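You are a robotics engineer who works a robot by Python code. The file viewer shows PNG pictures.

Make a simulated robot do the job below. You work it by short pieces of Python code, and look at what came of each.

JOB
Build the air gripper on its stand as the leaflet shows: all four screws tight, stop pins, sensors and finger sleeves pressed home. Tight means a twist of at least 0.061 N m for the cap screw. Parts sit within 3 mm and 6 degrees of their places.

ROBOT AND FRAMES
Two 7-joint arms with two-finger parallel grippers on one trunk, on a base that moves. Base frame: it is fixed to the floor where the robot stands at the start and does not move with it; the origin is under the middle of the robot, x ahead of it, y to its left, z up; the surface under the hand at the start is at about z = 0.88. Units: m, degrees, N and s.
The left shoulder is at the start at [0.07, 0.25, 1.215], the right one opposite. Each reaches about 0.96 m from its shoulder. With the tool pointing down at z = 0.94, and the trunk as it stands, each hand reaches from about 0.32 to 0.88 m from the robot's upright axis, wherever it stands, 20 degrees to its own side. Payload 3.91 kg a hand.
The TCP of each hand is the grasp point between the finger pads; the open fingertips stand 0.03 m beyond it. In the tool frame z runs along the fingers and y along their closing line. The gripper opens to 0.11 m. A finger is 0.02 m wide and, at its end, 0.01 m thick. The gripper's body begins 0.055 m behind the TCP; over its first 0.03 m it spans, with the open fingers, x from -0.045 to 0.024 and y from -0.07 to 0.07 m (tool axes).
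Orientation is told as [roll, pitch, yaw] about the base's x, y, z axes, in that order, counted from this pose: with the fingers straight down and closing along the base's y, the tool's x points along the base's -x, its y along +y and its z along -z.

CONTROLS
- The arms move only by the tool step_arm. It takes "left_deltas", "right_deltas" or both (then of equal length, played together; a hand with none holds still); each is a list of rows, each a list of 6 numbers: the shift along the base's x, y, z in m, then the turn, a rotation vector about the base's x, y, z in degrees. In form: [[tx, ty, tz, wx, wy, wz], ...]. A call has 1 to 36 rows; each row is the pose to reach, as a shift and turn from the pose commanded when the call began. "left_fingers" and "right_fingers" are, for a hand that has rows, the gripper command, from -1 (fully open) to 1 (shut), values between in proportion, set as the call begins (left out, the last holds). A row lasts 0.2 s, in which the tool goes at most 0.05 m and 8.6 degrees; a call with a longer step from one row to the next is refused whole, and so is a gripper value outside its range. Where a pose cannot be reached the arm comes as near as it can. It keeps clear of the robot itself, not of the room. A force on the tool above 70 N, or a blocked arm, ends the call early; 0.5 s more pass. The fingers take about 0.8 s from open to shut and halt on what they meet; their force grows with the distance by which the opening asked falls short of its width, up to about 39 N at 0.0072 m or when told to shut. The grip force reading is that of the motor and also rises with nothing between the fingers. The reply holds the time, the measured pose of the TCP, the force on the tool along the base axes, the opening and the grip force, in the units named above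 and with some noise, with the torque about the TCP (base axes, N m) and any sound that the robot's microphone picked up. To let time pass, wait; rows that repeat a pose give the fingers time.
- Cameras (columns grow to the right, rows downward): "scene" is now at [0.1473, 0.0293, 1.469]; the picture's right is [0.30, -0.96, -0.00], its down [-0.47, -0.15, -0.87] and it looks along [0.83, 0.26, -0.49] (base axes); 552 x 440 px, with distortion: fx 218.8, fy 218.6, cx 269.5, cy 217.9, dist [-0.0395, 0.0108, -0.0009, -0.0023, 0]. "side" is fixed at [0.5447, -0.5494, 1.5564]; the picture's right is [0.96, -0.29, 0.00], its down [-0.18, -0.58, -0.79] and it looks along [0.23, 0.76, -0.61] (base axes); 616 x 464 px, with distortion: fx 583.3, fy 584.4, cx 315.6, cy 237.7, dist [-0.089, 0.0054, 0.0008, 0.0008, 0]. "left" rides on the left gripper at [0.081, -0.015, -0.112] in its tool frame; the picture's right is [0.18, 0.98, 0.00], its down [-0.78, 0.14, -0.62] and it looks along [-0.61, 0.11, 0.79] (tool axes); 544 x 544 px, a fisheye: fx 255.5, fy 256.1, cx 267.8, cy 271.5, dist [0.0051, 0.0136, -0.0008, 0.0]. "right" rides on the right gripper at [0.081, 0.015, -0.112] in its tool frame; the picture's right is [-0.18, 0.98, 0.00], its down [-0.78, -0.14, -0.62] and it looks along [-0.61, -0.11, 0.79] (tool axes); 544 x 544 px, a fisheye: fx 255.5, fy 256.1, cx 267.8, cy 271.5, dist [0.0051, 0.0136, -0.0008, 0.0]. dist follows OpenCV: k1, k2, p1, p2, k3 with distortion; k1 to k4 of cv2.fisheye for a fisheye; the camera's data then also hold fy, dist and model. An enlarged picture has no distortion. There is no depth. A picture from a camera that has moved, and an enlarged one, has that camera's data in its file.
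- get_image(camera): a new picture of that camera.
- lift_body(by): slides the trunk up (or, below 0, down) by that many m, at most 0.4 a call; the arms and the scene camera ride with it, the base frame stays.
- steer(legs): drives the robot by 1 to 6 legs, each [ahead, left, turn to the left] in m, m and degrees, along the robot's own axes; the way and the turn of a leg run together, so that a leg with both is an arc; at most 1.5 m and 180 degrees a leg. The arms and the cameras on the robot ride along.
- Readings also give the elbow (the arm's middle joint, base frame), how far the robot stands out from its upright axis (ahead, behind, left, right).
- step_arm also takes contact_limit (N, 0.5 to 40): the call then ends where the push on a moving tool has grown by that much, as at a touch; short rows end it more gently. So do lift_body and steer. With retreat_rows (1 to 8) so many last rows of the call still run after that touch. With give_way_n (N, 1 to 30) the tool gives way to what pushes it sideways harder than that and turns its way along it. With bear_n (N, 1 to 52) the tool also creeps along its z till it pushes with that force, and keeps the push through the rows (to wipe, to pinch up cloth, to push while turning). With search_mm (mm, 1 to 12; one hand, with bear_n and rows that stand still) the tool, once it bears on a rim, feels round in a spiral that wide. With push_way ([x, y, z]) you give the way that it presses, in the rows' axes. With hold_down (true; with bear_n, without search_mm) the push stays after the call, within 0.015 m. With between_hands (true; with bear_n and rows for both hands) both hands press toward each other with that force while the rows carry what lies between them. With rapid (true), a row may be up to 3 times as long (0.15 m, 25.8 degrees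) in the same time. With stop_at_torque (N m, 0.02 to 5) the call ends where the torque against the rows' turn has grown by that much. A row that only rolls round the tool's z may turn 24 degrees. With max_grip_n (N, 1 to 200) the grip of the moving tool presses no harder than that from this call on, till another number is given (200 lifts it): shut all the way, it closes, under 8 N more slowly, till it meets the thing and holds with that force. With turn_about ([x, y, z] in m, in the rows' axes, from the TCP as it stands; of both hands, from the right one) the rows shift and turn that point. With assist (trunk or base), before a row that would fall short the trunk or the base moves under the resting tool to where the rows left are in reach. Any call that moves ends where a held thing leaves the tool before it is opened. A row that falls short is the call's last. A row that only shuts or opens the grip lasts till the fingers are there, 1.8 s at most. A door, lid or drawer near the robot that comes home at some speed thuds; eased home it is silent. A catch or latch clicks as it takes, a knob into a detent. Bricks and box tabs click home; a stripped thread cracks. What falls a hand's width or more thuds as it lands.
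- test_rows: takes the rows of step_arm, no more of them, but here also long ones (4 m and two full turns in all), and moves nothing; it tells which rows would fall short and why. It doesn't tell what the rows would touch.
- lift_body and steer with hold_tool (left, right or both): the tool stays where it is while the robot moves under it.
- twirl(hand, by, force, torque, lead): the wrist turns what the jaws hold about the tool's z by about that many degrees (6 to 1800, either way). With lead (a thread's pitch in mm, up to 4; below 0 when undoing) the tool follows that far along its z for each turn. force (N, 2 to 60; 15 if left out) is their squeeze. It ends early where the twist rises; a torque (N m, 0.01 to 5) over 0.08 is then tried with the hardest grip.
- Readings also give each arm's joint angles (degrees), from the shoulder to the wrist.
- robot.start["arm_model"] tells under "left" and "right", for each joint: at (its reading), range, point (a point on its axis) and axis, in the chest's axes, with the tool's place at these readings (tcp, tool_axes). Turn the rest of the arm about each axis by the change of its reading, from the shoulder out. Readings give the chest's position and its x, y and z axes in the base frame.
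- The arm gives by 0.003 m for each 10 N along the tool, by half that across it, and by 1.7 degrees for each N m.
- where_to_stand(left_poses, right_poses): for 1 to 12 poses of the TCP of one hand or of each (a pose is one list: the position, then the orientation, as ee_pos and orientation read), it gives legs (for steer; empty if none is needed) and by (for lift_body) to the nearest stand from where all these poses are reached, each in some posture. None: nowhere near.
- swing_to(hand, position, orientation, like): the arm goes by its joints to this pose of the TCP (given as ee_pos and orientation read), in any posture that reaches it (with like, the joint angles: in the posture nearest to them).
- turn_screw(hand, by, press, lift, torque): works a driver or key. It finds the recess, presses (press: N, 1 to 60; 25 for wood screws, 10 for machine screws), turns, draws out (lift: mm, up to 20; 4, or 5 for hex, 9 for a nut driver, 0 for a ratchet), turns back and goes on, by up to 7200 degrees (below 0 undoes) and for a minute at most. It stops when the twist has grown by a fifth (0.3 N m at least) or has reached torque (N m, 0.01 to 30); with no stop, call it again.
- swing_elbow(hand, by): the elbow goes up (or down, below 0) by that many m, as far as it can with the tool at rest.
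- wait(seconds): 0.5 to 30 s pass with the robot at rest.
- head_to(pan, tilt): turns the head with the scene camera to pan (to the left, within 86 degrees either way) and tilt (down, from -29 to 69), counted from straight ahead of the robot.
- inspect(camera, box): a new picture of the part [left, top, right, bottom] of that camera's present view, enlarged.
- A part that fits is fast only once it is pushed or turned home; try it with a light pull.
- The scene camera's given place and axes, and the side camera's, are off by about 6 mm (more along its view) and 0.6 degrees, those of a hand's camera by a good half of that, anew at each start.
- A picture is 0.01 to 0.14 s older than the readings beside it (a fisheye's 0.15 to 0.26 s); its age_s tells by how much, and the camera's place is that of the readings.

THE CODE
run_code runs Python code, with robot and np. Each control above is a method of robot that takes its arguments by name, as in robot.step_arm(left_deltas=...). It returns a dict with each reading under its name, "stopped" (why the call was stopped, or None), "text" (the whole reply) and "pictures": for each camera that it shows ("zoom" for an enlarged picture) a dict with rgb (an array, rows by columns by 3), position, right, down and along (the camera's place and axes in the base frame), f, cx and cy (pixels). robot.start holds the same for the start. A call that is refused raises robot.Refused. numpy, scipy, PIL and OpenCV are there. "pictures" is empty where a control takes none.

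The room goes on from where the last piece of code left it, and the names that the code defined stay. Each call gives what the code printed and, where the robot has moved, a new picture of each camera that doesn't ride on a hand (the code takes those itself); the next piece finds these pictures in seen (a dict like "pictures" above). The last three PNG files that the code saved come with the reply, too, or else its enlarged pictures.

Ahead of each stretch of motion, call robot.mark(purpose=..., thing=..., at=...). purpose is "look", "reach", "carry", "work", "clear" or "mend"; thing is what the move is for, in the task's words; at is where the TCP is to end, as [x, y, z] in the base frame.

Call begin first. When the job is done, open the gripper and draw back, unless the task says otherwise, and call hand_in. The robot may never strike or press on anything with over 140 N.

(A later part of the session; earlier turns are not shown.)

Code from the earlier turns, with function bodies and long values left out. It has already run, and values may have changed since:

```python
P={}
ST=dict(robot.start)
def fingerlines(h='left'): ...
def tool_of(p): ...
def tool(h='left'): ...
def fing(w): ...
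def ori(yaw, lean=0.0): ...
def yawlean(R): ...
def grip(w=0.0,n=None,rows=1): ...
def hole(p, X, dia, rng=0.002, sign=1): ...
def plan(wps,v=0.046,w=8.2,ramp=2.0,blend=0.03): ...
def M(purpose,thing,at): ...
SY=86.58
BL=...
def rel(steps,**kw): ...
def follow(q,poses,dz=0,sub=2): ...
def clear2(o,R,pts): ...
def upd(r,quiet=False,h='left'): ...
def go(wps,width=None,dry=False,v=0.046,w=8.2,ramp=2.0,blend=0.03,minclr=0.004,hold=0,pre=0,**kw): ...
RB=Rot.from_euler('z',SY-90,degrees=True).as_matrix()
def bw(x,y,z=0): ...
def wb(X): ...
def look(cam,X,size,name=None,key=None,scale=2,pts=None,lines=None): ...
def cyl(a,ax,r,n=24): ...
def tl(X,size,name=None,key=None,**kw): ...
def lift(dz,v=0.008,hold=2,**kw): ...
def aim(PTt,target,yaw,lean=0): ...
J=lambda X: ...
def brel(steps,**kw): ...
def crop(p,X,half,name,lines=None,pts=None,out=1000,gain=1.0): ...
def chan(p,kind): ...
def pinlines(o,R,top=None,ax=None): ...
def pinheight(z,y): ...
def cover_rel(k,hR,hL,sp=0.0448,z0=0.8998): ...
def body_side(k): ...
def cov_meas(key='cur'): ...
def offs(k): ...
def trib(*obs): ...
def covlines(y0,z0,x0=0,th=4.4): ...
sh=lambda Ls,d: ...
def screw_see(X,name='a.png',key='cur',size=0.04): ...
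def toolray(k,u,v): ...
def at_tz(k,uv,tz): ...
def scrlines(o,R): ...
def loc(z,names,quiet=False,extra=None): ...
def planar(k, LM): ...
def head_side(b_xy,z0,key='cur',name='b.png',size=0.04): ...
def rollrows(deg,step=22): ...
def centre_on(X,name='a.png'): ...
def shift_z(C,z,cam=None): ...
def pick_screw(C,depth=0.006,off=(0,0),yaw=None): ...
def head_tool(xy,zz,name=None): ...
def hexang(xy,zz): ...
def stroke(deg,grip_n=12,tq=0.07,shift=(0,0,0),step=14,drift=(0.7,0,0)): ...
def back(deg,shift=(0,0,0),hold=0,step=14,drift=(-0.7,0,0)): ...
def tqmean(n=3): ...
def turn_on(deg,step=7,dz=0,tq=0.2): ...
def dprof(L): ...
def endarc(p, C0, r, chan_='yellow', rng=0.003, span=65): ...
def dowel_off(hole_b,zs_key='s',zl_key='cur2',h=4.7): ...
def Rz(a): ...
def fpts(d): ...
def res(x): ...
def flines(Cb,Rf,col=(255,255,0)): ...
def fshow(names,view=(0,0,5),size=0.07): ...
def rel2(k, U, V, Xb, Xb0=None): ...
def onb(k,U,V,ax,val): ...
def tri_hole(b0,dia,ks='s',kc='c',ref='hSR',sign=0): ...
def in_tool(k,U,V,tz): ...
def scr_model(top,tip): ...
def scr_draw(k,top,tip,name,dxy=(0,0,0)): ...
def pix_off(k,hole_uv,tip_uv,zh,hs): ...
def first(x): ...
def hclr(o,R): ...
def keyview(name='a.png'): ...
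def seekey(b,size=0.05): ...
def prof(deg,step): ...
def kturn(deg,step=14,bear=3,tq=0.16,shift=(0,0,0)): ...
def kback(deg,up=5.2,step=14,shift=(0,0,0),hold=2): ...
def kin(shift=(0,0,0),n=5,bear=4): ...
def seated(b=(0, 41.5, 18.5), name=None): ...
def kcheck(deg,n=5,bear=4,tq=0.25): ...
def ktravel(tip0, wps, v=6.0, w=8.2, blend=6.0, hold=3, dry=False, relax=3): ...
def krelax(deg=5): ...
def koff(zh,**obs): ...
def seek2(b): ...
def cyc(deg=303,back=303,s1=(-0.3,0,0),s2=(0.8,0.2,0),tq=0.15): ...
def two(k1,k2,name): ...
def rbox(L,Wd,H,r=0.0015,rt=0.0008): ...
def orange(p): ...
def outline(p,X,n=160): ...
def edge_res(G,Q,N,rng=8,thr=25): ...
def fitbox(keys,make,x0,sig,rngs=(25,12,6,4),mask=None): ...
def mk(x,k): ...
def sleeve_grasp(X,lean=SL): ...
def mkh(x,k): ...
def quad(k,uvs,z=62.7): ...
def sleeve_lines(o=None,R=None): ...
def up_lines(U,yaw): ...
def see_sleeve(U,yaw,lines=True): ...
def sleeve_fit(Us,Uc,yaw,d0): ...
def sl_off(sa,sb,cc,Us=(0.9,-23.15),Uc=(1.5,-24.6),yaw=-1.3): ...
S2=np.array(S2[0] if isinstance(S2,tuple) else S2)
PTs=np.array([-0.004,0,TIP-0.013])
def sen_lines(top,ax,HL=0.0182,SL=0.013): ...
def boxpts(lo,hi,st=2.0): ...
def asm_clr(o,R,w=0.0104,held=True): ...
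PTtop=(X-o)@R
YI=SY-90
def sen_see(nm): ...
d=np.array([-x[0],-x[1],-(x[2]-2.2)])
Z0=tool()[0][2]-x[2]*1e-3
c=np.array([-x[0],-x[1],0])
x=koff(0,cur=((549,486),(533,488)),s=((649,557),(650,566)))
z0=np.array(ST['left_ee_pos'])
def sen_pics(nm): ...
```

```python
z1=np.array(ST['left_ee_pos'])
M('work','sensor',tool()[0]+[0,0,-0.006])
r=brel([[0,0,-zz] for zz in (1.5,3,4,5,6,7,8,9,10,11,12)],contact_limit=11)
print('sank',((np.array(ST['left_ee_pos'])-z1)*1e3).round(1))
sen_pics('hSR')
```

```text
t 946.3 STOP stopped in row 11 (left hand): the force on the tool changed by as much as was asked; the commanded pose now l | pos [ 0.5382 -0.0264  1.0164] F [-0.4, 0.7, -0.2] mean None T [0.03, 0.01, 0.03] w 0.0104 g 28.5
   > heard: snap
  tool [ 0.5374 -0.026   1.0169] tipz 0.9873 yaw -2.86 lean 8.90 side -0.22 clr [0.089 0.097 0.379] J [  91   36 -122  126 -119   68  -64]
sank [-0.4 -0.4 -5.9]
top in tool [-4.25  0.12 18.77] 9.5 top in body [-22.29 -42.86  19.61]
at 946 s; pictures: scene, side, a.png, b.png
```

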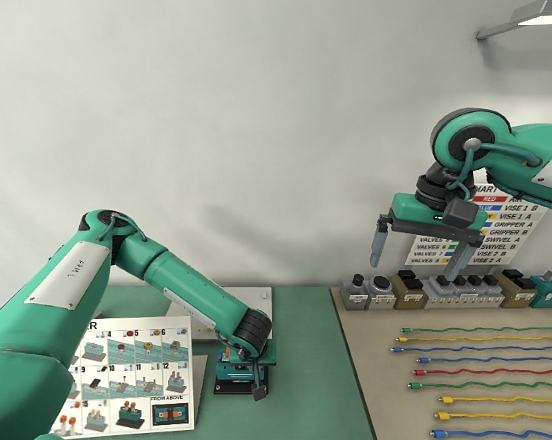

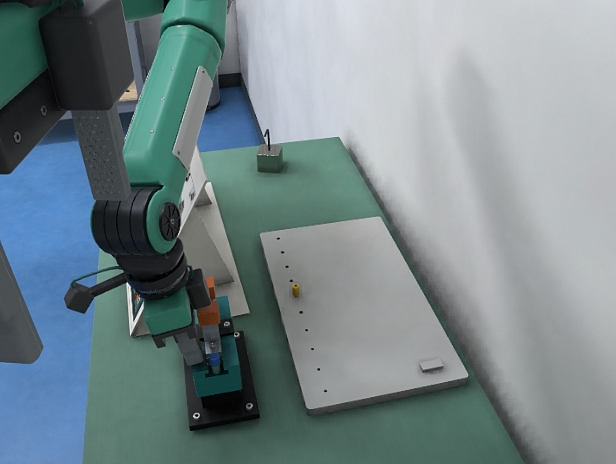

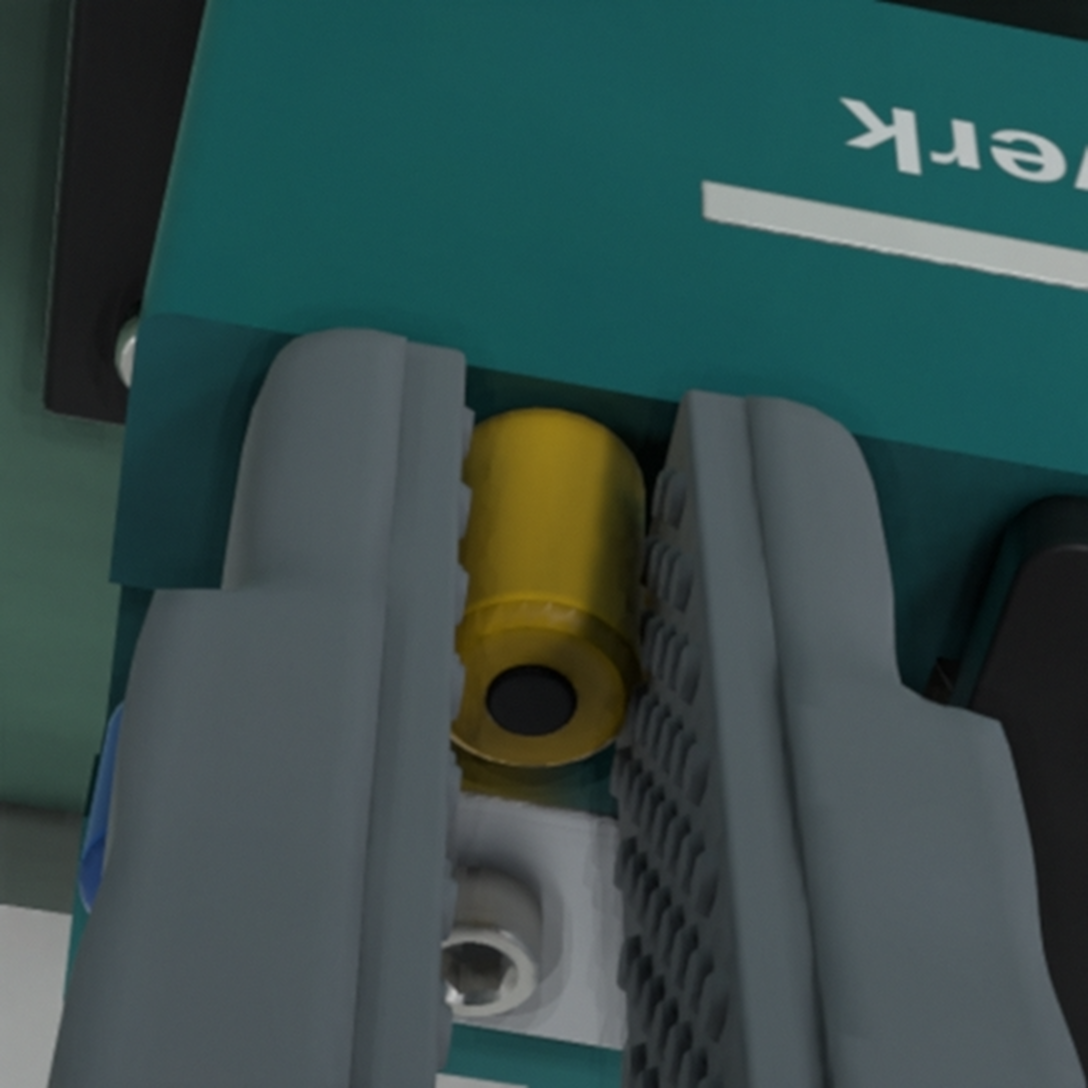

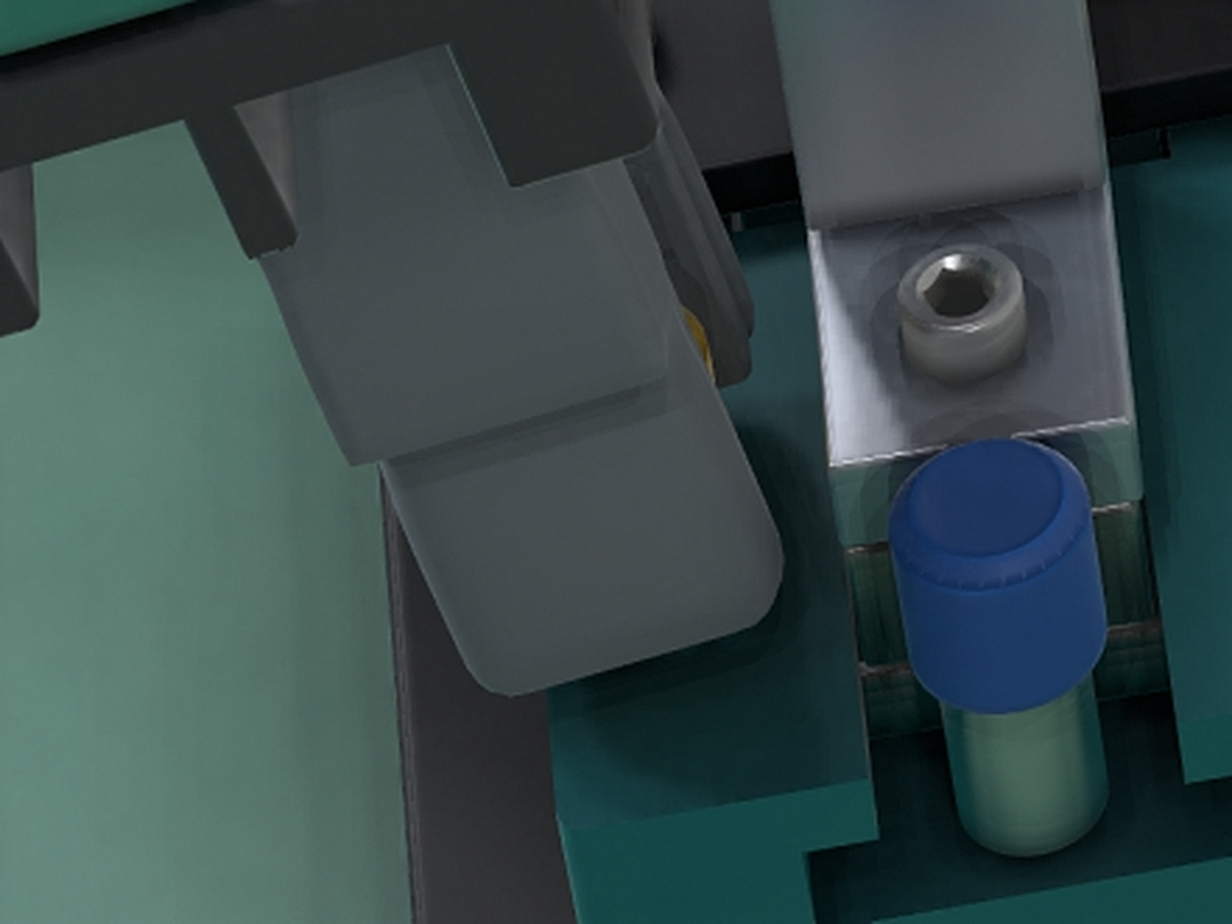

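```python
z1=np.array(ST['left_ee_pos'])
M('work','sensor',tool()[0])
r=rel([[0,0,0]]*6,bear_n=1.4,push_way=[0,0,1])
print('rose',((np.array(ST['left_ee_pos'])-z1)*1e3).round(1))
sen_pics('hSR')
```

```text
t 947.8  | pos [ 0.5382 -0.0264  1.0164] F [0.0, 0.1, -1.8] mean [-0.5, 0.12, -1.88] T [0.06, 0.03, -0.01] w 0.0104 g 27.8
  tool [ 0.5374 -0.026   1.0169] tipz 0.9873 yaw -2.87 lean 8.91 side -0.25 clr [0.089 0.097 0.379] J [  91   36 -122  126 -119   68  -64]
rose [0. 0. 0.]
top in tool [-4.25  0.11 18.77] 9.4 top in body [-22.28 -42.85  19.61]
at 948 s; pictures: scene, side, a.png, b.png
```

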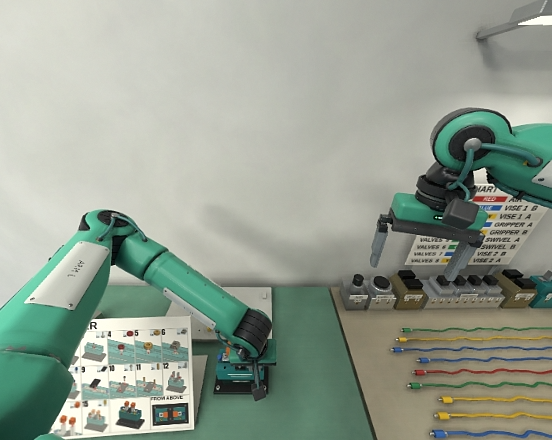

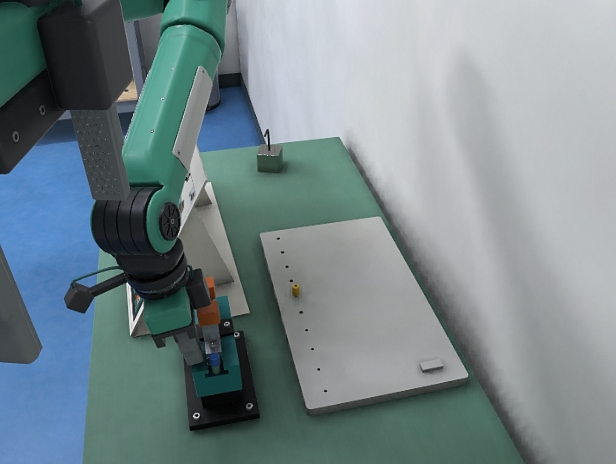

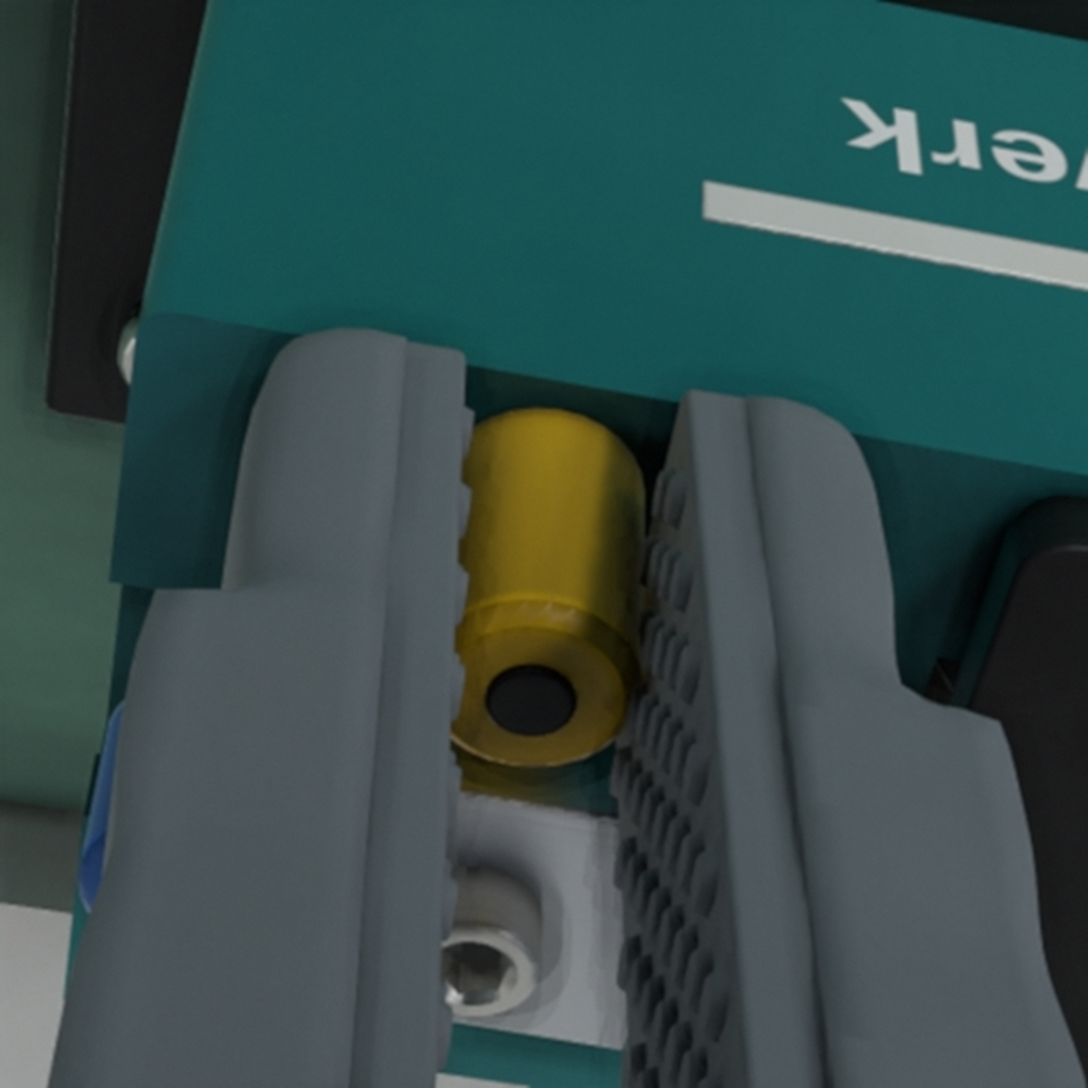

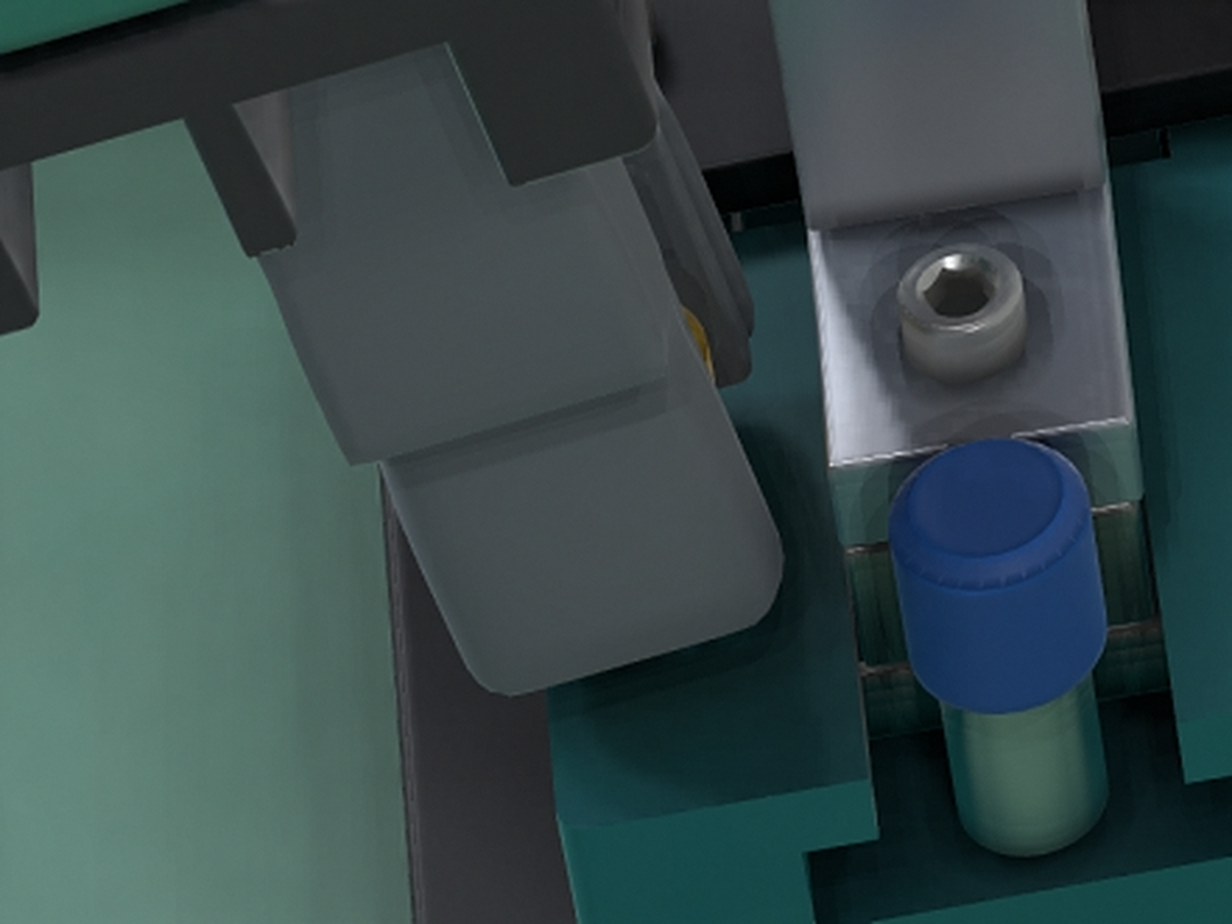

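```python
o,R=tool(); y,l=yawlean(R)
up=o+np.array([-0.012,-0.001,0.032])
M('clear','sensor',up)
upd(robot.step_arm(left_deltas=[[0,0,-0.0004,0,0,0]]*2,left_fingers=fing(0.022),max_grip_n=200))
g2=aim(PTs,S2+[0,-0.0006,0],SY,9)
wps=[(up,y,l),(o+[-0.014,-0.001,0.095],y,l),(np.array([0.63,0.02,1.118]),y+55,9),(g2+[0,-0.005,0.10],SY,9),(g2+[0,0,0.022],SY,9)]
rows,poses,q=plan(wps,0.032,8,3,[0.015,0.03,0.04,0.04])
cl=[round(asm_clr(*p_,0.022,False)*1e3) for p_ in poses]; print(len(rows),cl)
assert min(cl)>=3
M('reach','sensor',g2)
go(wps,v=0.032,w=8,ramp=3,blend=[0.015,0.03,0.04,0.04],hold=4)
z=look('left',S2-[0,0,0.004],0.06,'a.png','cur',lines=fingerlines()+[cyl(S2,[0,0,1],0.0025)])
X,d,s=hole(P['cur'],S2,0.005,0.003,sign=1); print(X,d,s)
look('side',bw(-10,-30,15),0.09,'b.png','s2')
look('scene',bw(-10,0,15),0.15,'c.png','c2')
```

```text
t 948.6  | pos [ 0.5387 -0.0261  1.0161] F [-0.8, -1.1, -0.4] mean None T [0.01, 0.01, 0.0] w 0.0215 g 0.1
20 [4, 9, 13, 20, 34, 34, 35, 36, 37, 37, 40, 47, 56, 74, 82, 86, 88, 86, 82, 81]
rows 20 min clr arm/hand/wall [0.051 0.034 0.177] reach 0.541 joint margin [ 69.  59.  25.  12.  46.  37. 107.]
t 953.5  | pos [0.721  0.1333 0.955 ] F [0.8, -0.5, 0.4] mean [-0.28, -0.09, -0.06] T [0.0, 0.01, 0.01] w 0.0215 g 0.0
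  tool [0.7218 0.1315 0.9539] tipz 0.9243 yaw 86.80 lean 9.24 side 0.06 clr [0.05  0.082 0.176] J [  86   51 -120   98 -102   66  -22]
   miss mm [ 1.23  0.05 -1.96]
[0.7216 0.1373 0.9162] 0.00502829607274604 12.272195195663706
at 954 s; pictures: scene, side, a.png, b.png, c.png
```

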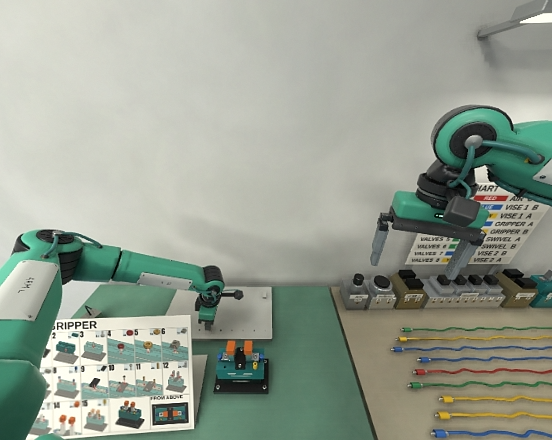

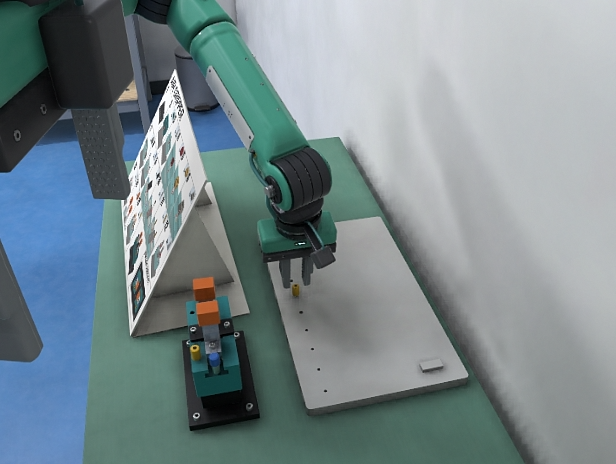

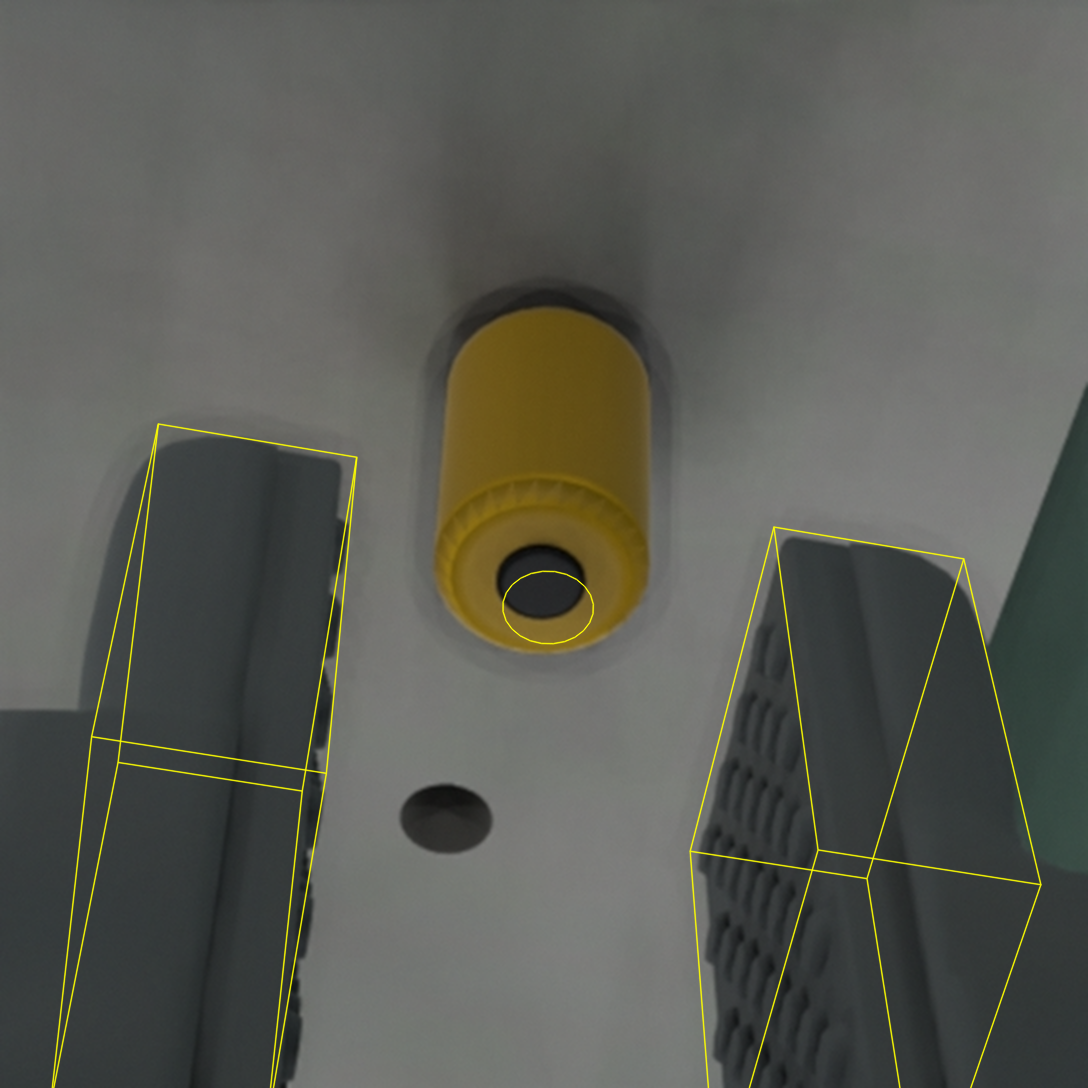

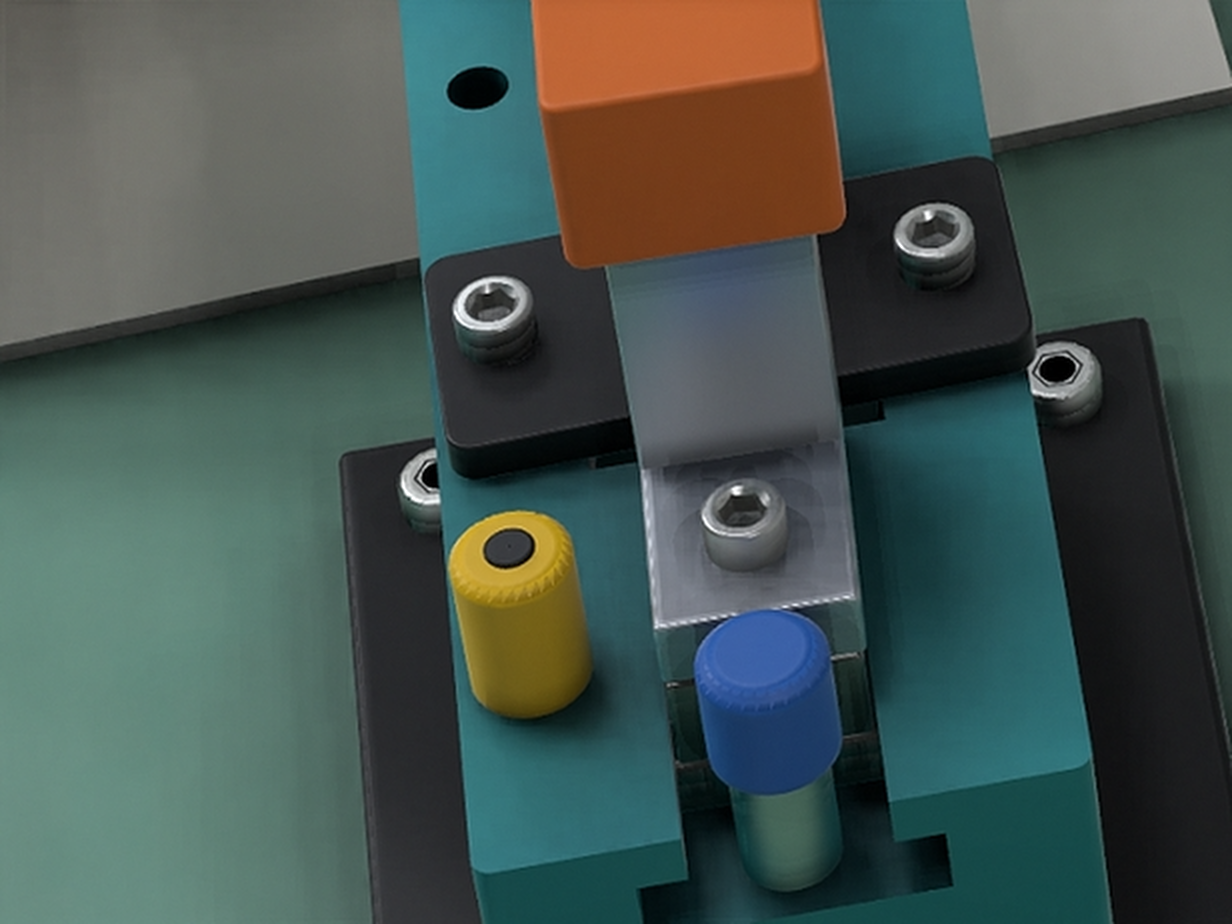

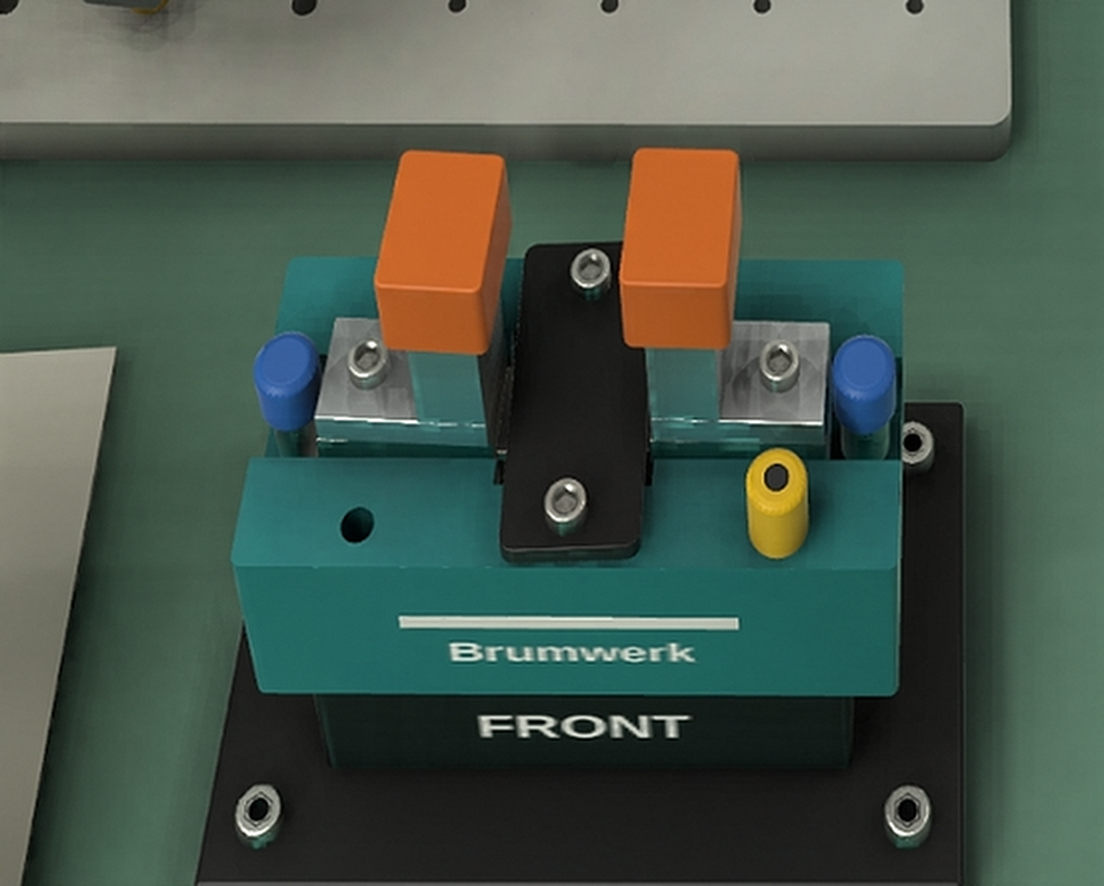

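```python
Xs=X.copy(); g2=aim(PTs,Xs,SY,9)
M('reach','sensor',g2)
go([(g2,SY,9)],v=0.010,ramp=2,hold=3)
z=look('left',Xs-[0,0,0.004],0.05,'c.png','cur',lines=fingerlines())
o,R=tool(); X,d,s=hole(P['cur'],Xs,0.005,0.003,sign=1); T_=(X-o)@R*1e3; print('top in tool',T_.round(2),d,s)
if abs(T_[1])<1.2 and -6<T_[0]<-2.8 and s>8:
    grip(0,30)
    M('carry','sensor',aim(PTs,bw(-22.4,41.9,38),SY-90,9))
    lift(0.022,v=0.007,hold=3)
    tl([0,0,0.032],0.05,None,'cur'); o,R=tool()
    look('side',o+R@np.array([0,0,0.032]),0.06,None,'s')
    X,d,s=hole(P['cur'],o+R@(T_*1e-3),0.005,0.002,sign=1); print(((X-o)@R*1e3).round(2),d,s)
    Xs_,d,s=hole(P['s'],X,0.005,0.003,sign=1); print(Xs_-X,d,s)
    crop(P['cur'],X-[0,0,0.017],170,'a.png',lines=sen_lines(X,[0,0,-1],0.018,0.014),gain=1.3)
    crop(P['s'],Xs_-[0,0,0.017],150,'b.png',lines=sen_lines(Xs_,[0,0,-1],0.018,0.014),gain=1.3)
```

```text
t 955.2  | pos [0.7179 0.13   0.9368] F [0.0, 0.3, -0.3] mean [0.25, -0.11, 0.1] T [0.0, 0.0, 0.03] w 0.0215 g 0.0
  tool [0.7196 0.1287 0.9354] tipz 0.9058 yaw 86.86 lean 9.17 side 0.04 clr [0.041 0.08  0.178] J [  84   50 -120   96 -103   64  -21]
   miss mm [-1.64 -1.71  1.51]
top in tool [-6.38 -0.1  20.53] 0.00509424585088412 12.735351974200986
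at 955 s; pictures: scene, side, c.png
```

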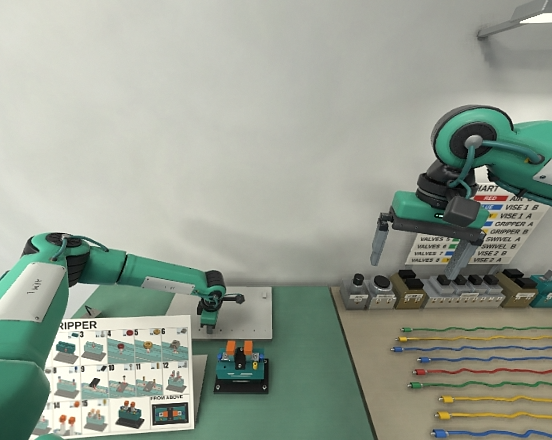

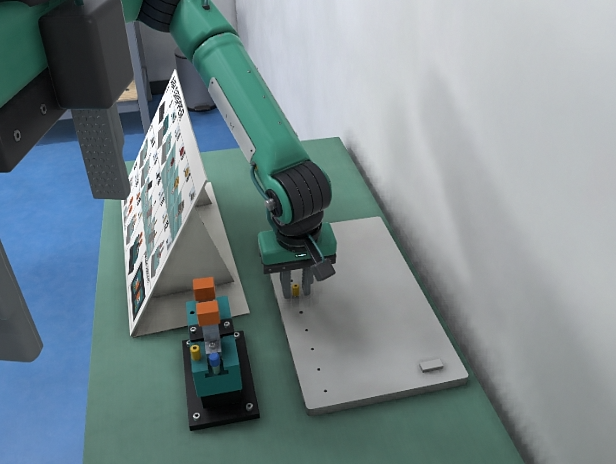

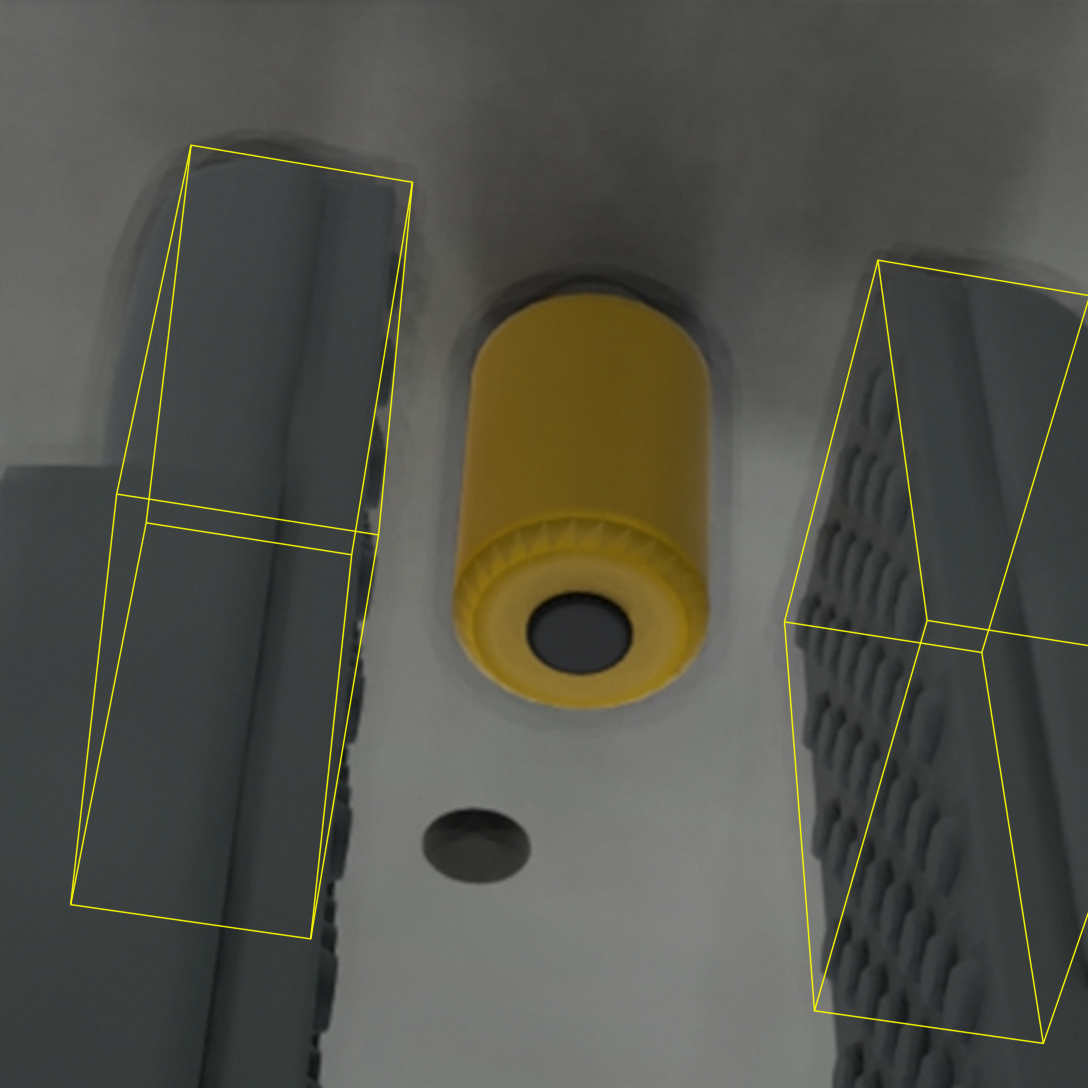

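```python
grip(0,30)
M('carry','sensor',aim(PTs,bw(-22.4,41.9,38),SY-90,9))
lift(0.022,v=0.007,hold=3)
tl([0,0,0.032],0.05,None,'cur'); o,R=tool()
look('side',o+R@np.array([0,0,0.032]),0.06,None,'s')
X,d,s=hole(P['cur'],o+R@(T_*1e-3),0.005,0.002,sign=1); print(((X-o)@R*1e3).round(2),d,s)
Xs_,d,s=hole(P['s'],X,0.005,0.003,sign=1); print(Xs_-X,d,s)
crop(P['cur'],X-[0,0,0.017],170,'a.png',lines=sen_lines(X,[0,0,-1],0.018,0.014),gain=1.3)
crop(P['s'],Xs_-[0,0,0.017],150,'b.png',lines=sen_lines(Xs_,[0,0,-1],0.018,0.014),gain=1.3)
PTtop=(X-o)@R; AXt=R.T@np.array([0,0,-1.]); PTtip=PTtop+AXt*0.032; LN=yawlean(R)[1]
print('tip in tool',PTtip*1e3,'axis',AXt)
tgt=aim(PTtip,bw(-23.6,41.9,6),YI,LN)
wps=[(np.array([0.712,0.115,1.03]),SY,LN),(np.array([0.64,0.045,1.125]),YI+45,LN),(tgt+[-0.010,-0.012,0.085],YI,LN),(tgt+[-0.009,-0.003,0.016],YI,LN),(tgt,YI,LN)]
rows,poses,q=plan(wps,0.024,7,4,[0.03,0.03,0.03,0.01])
f=follow(ST['left_joint angles'],poses)
print(len(rows),[round(asm_clr(*p_)*1e3) for p_ in poses])
print('leaflet',[tuple((clear2(*p_,ff[1])[:2]*1e3).round().astype(int).tolist()) for p_,ff in zip(poses,f)])
print('j',f[-1][0].round(0))
go(wps,v=0.024,w=7,ramp=4,blend=[0.03,0.03,0.03,0.01],dry=True)
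for yw in (-25,-15,-3.4,5,15):
    o_=aim(PTtip,bw(-22.4,41.9,-14),yw,LN); print(yw,'leaflet',clear2(o_,ori(yw,LN),f[-1][1])[1].round(4),'asm',round(asm_clr(o_,ori(yw,LN),0.022,False),4))
```

```text
t 956.1  | pos [0.719  0.1317 0.9355] F [-0.4, 0.2, 0.8] mean [0.15, 0.04, 0.02] T [0.0, 0.0, 0.03] w 0.0105 g 27.7
  tool [0.7198 0.1286 0.9363] tipz 0.9066 yaw 86.61 lean 8.78 side -0.20 clr [0.041 0.079 0.178] J [  84   50 -120   96 -103   64  -21]
t 958.0  | pos [0.719  0.1292 0.9585] F [-0.2, -0.1, -0.3] mean [0.02, -0.12, 0.07] T [0.01, 0.02, 0.02] w 0.0105 g 27.1
  tool [0.7203 0.1294 0.9575] tipz 0.9279 yaw 86.47 lean 8.79 side -0.11 clr [0.05  0.08  0.178] J [  86   52 -120   98 -102   66  -22]
   miss mm [ 0.41  0.84 -0.77]
[-5.84  0.18 20.45] 0.005088154389814224 12.212447214945607
[-0.0003  0.0002  0.    ] 0.005156401978152109 12.083907109527532
tip in tool [-0.9497  0.2397 52.0709] axis [0.1527 0.0019 0.9883]
23 [80, 81, 82, 79, 77, 77, 80, 76, 68, 63, 58, 50, 40, 30, 27, 26, 25, 15, 12, 13, 10, 6, 5]
leaflet [(52, 80), (55, 79), (61, 77), (70, 65), (79, 51), (86, 42), (93, 35), (101, 30), (112, 28), (124, 33), (135, 42), (140, 46), (142, 48), (142, 48), (144, 49), (147, 49), (149, 51), (140, 50), (122, 46), (105, 36), (93, 26), (85, 19), (82, 17)]
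j [  93.   52. -124.  135. -121.   69.  -73.]
rows 23 min clr arm/hand/wall [0.052 0.017 0.178] reach 0.535 joint margin [67. 74. 23.  5. 43. 37. 99.]
every row is in reach
-25 leaflet 0.0085 asm 0.0012
-15 leaflet 0.0121 asm 0.0034
-3.4 leaflet 0.0129 asm 0.0056
5 leaflet 0.0148 asm 0.0025
15 leaflet 0.0218 asm 0.0
at 958 s; pictures: scene, side, a.png, b.png
```

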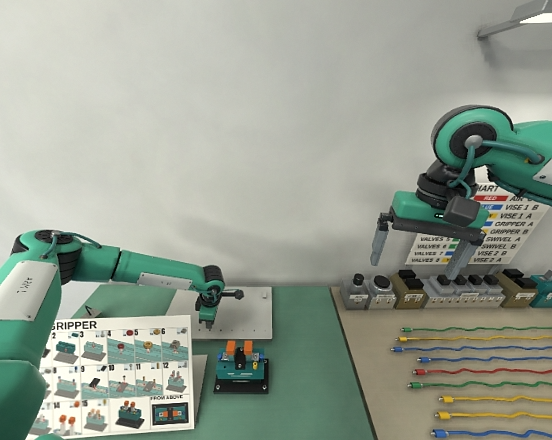

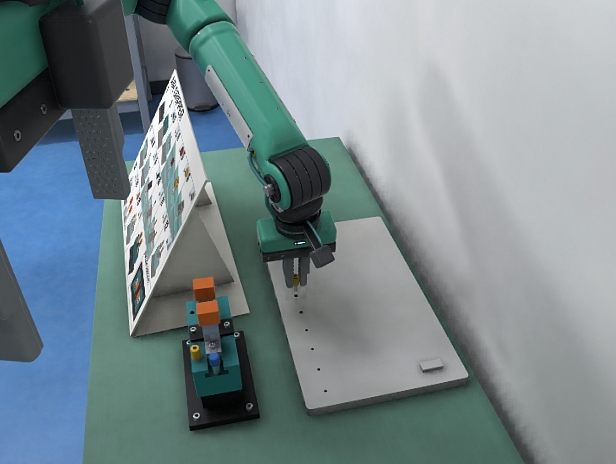

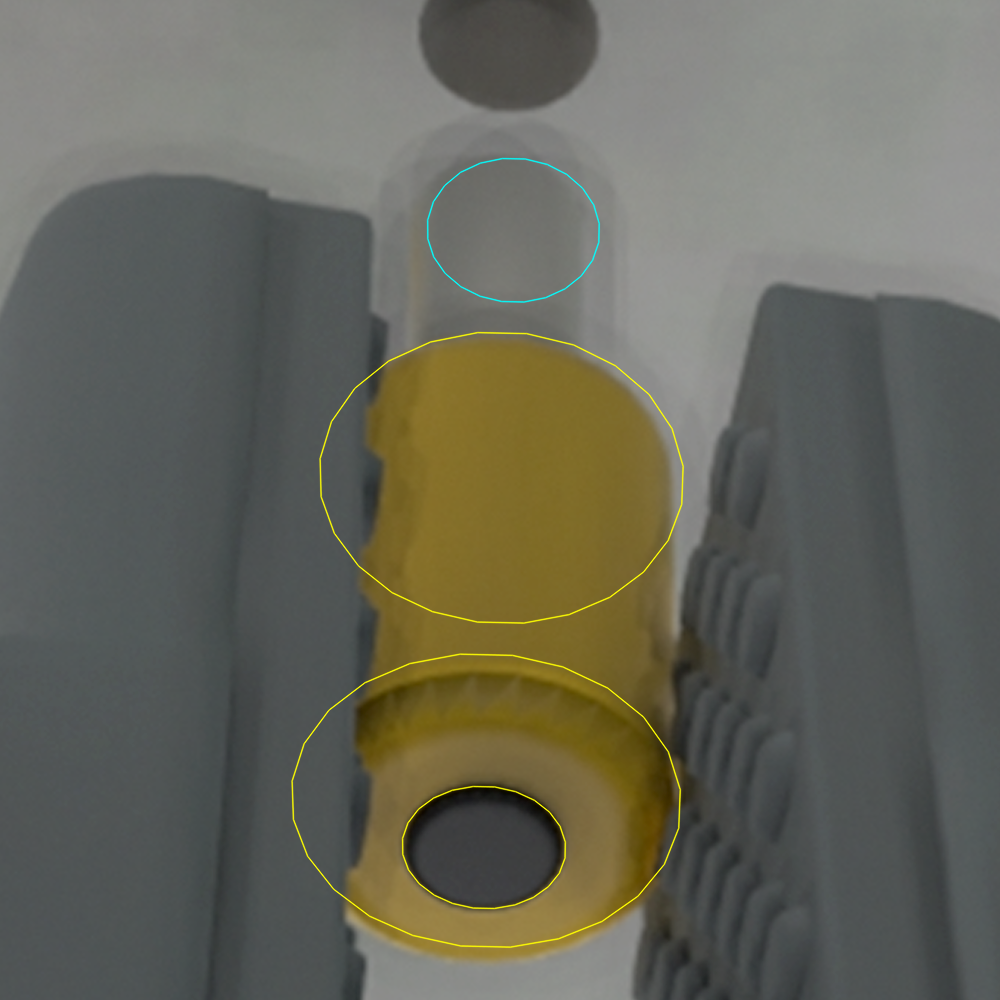

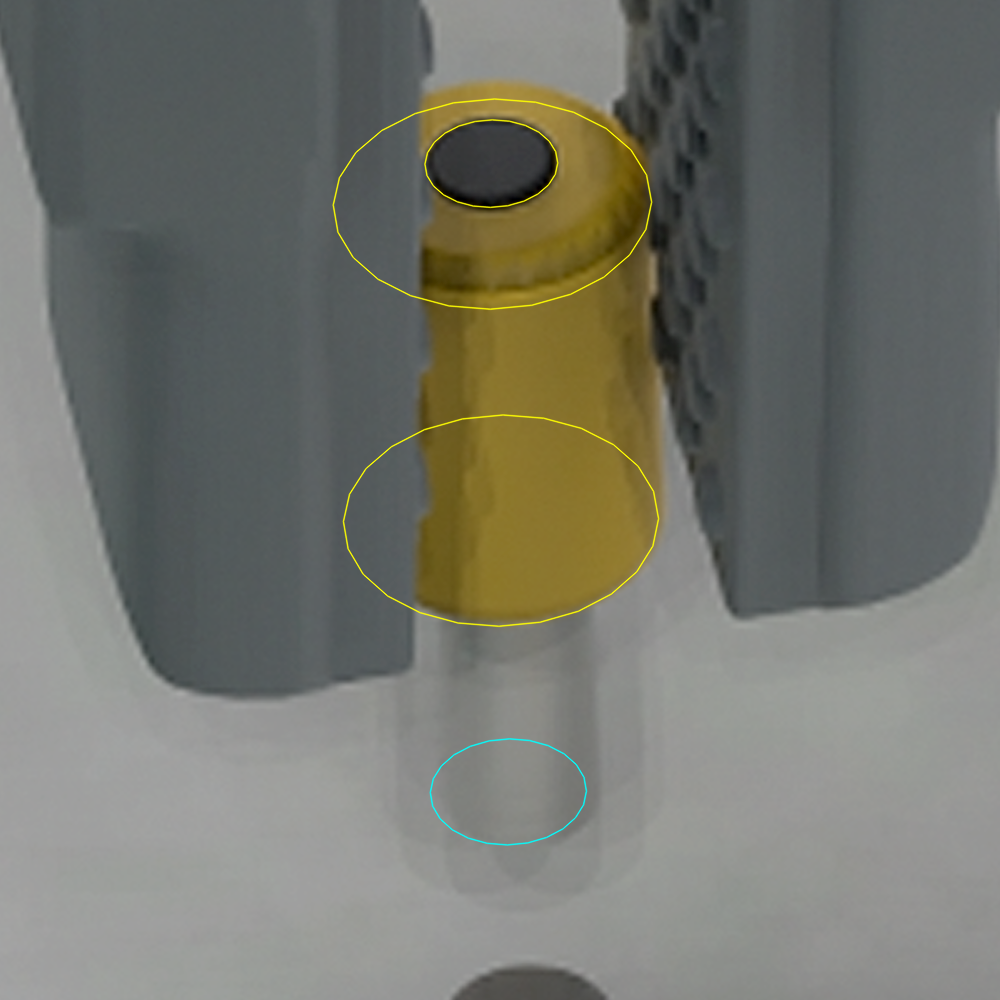

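```python
AXt=AXt+np.array([0,-0.018,0]); AXt/=np.linalg.norm(AXt); PTtip=PTtop+AXt*0.032
tgt=aim(PTtip,bw(-23.2,41.4,6),YI,LN)
wps=[(np.array([0.712,0.115,1.03]),SY,LN),(np.array([0.64,0.04,1.125]),YI+45,4),(tgt+[-0.008,-0.014,0.085],YI,4),(tgt+[-0.009,-0.003,0.016],YI,LN),(tgt,YI,LN)]
rows,poses,q=plan(wps,0.024,7,4,[0.03,0.03,0.03,0.01])
f=follow(ST['left_joint angles'],poses)
cl=[round(asm_clr(*p_)*1e3) for p_ in poses]; print(len(rows),cl,'j4 max',max(ff[0][3] for ff in f))
lf=[int(clear2(*p_,ff[1])[1]*1e3) for p_,ff in zip(poses,f)]; print(lf)
assert min(cl)>=4 and min(lf)>=15
M('carry','sensor',tgt)
go(wps,v=0.024,w=7,ramp=4,blend=[0.03,0.03,0.03,0.01],hold=4)
dd=sen_see('hSL')
look('scene',np.array([0.54,0.11,1.08]),0.16,'c.png','c2')
```

```text
23 [80, 81, 82, 79, 77, 78, 81, 75, 66, 60, 56, 48, 37, 29, 27, 26, 24, 15, 13, 12, 10, 6, 4] j4 max 137.2993026228349
[79, 78, 76, 64, 51, 42, 35, 31, 29, 34, 42, 46, 47, 46, 48, 51, 53, 51, 44, 35, 25, 19, 17]
rows 23 min clr arm/hand/wall [0.052 0.017 0.178] reach 0.535 joint margin [68. 75. 24.  7. 43. 39. 96.]
t 963.5  | pos [0.5397 0.058  1.0368] F [0.5, 1.3, -0.5] mean [-0.04, 0.14, -0.1] T [-0.01, 0.0, -0.03] w 0.0105 g 27.0
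  tool [0.5389 0.0586 1.0378] tipz 1.0082 yaw -3.36 lean 8.75 side 0.17 clr [0.083 0.018 0.382] J [  93   52 -123  135 -121   70  -73]
   miss mm [-0.79 -0.12  1.13]
top in tool [-5.9   0.2  20.46] 9.4 axis [-0.001 -0.013 -1.   ]
hole seen (array([-20.24,  40.44,   0.  ]), np.float64(6.81), np.float64(4.4)) tip [-23.94  41.42   7.12] tip-hole [-3.7   0.98  7.12]
at 964 s; pictures: scene, side, a.png, b.png, c.png
```

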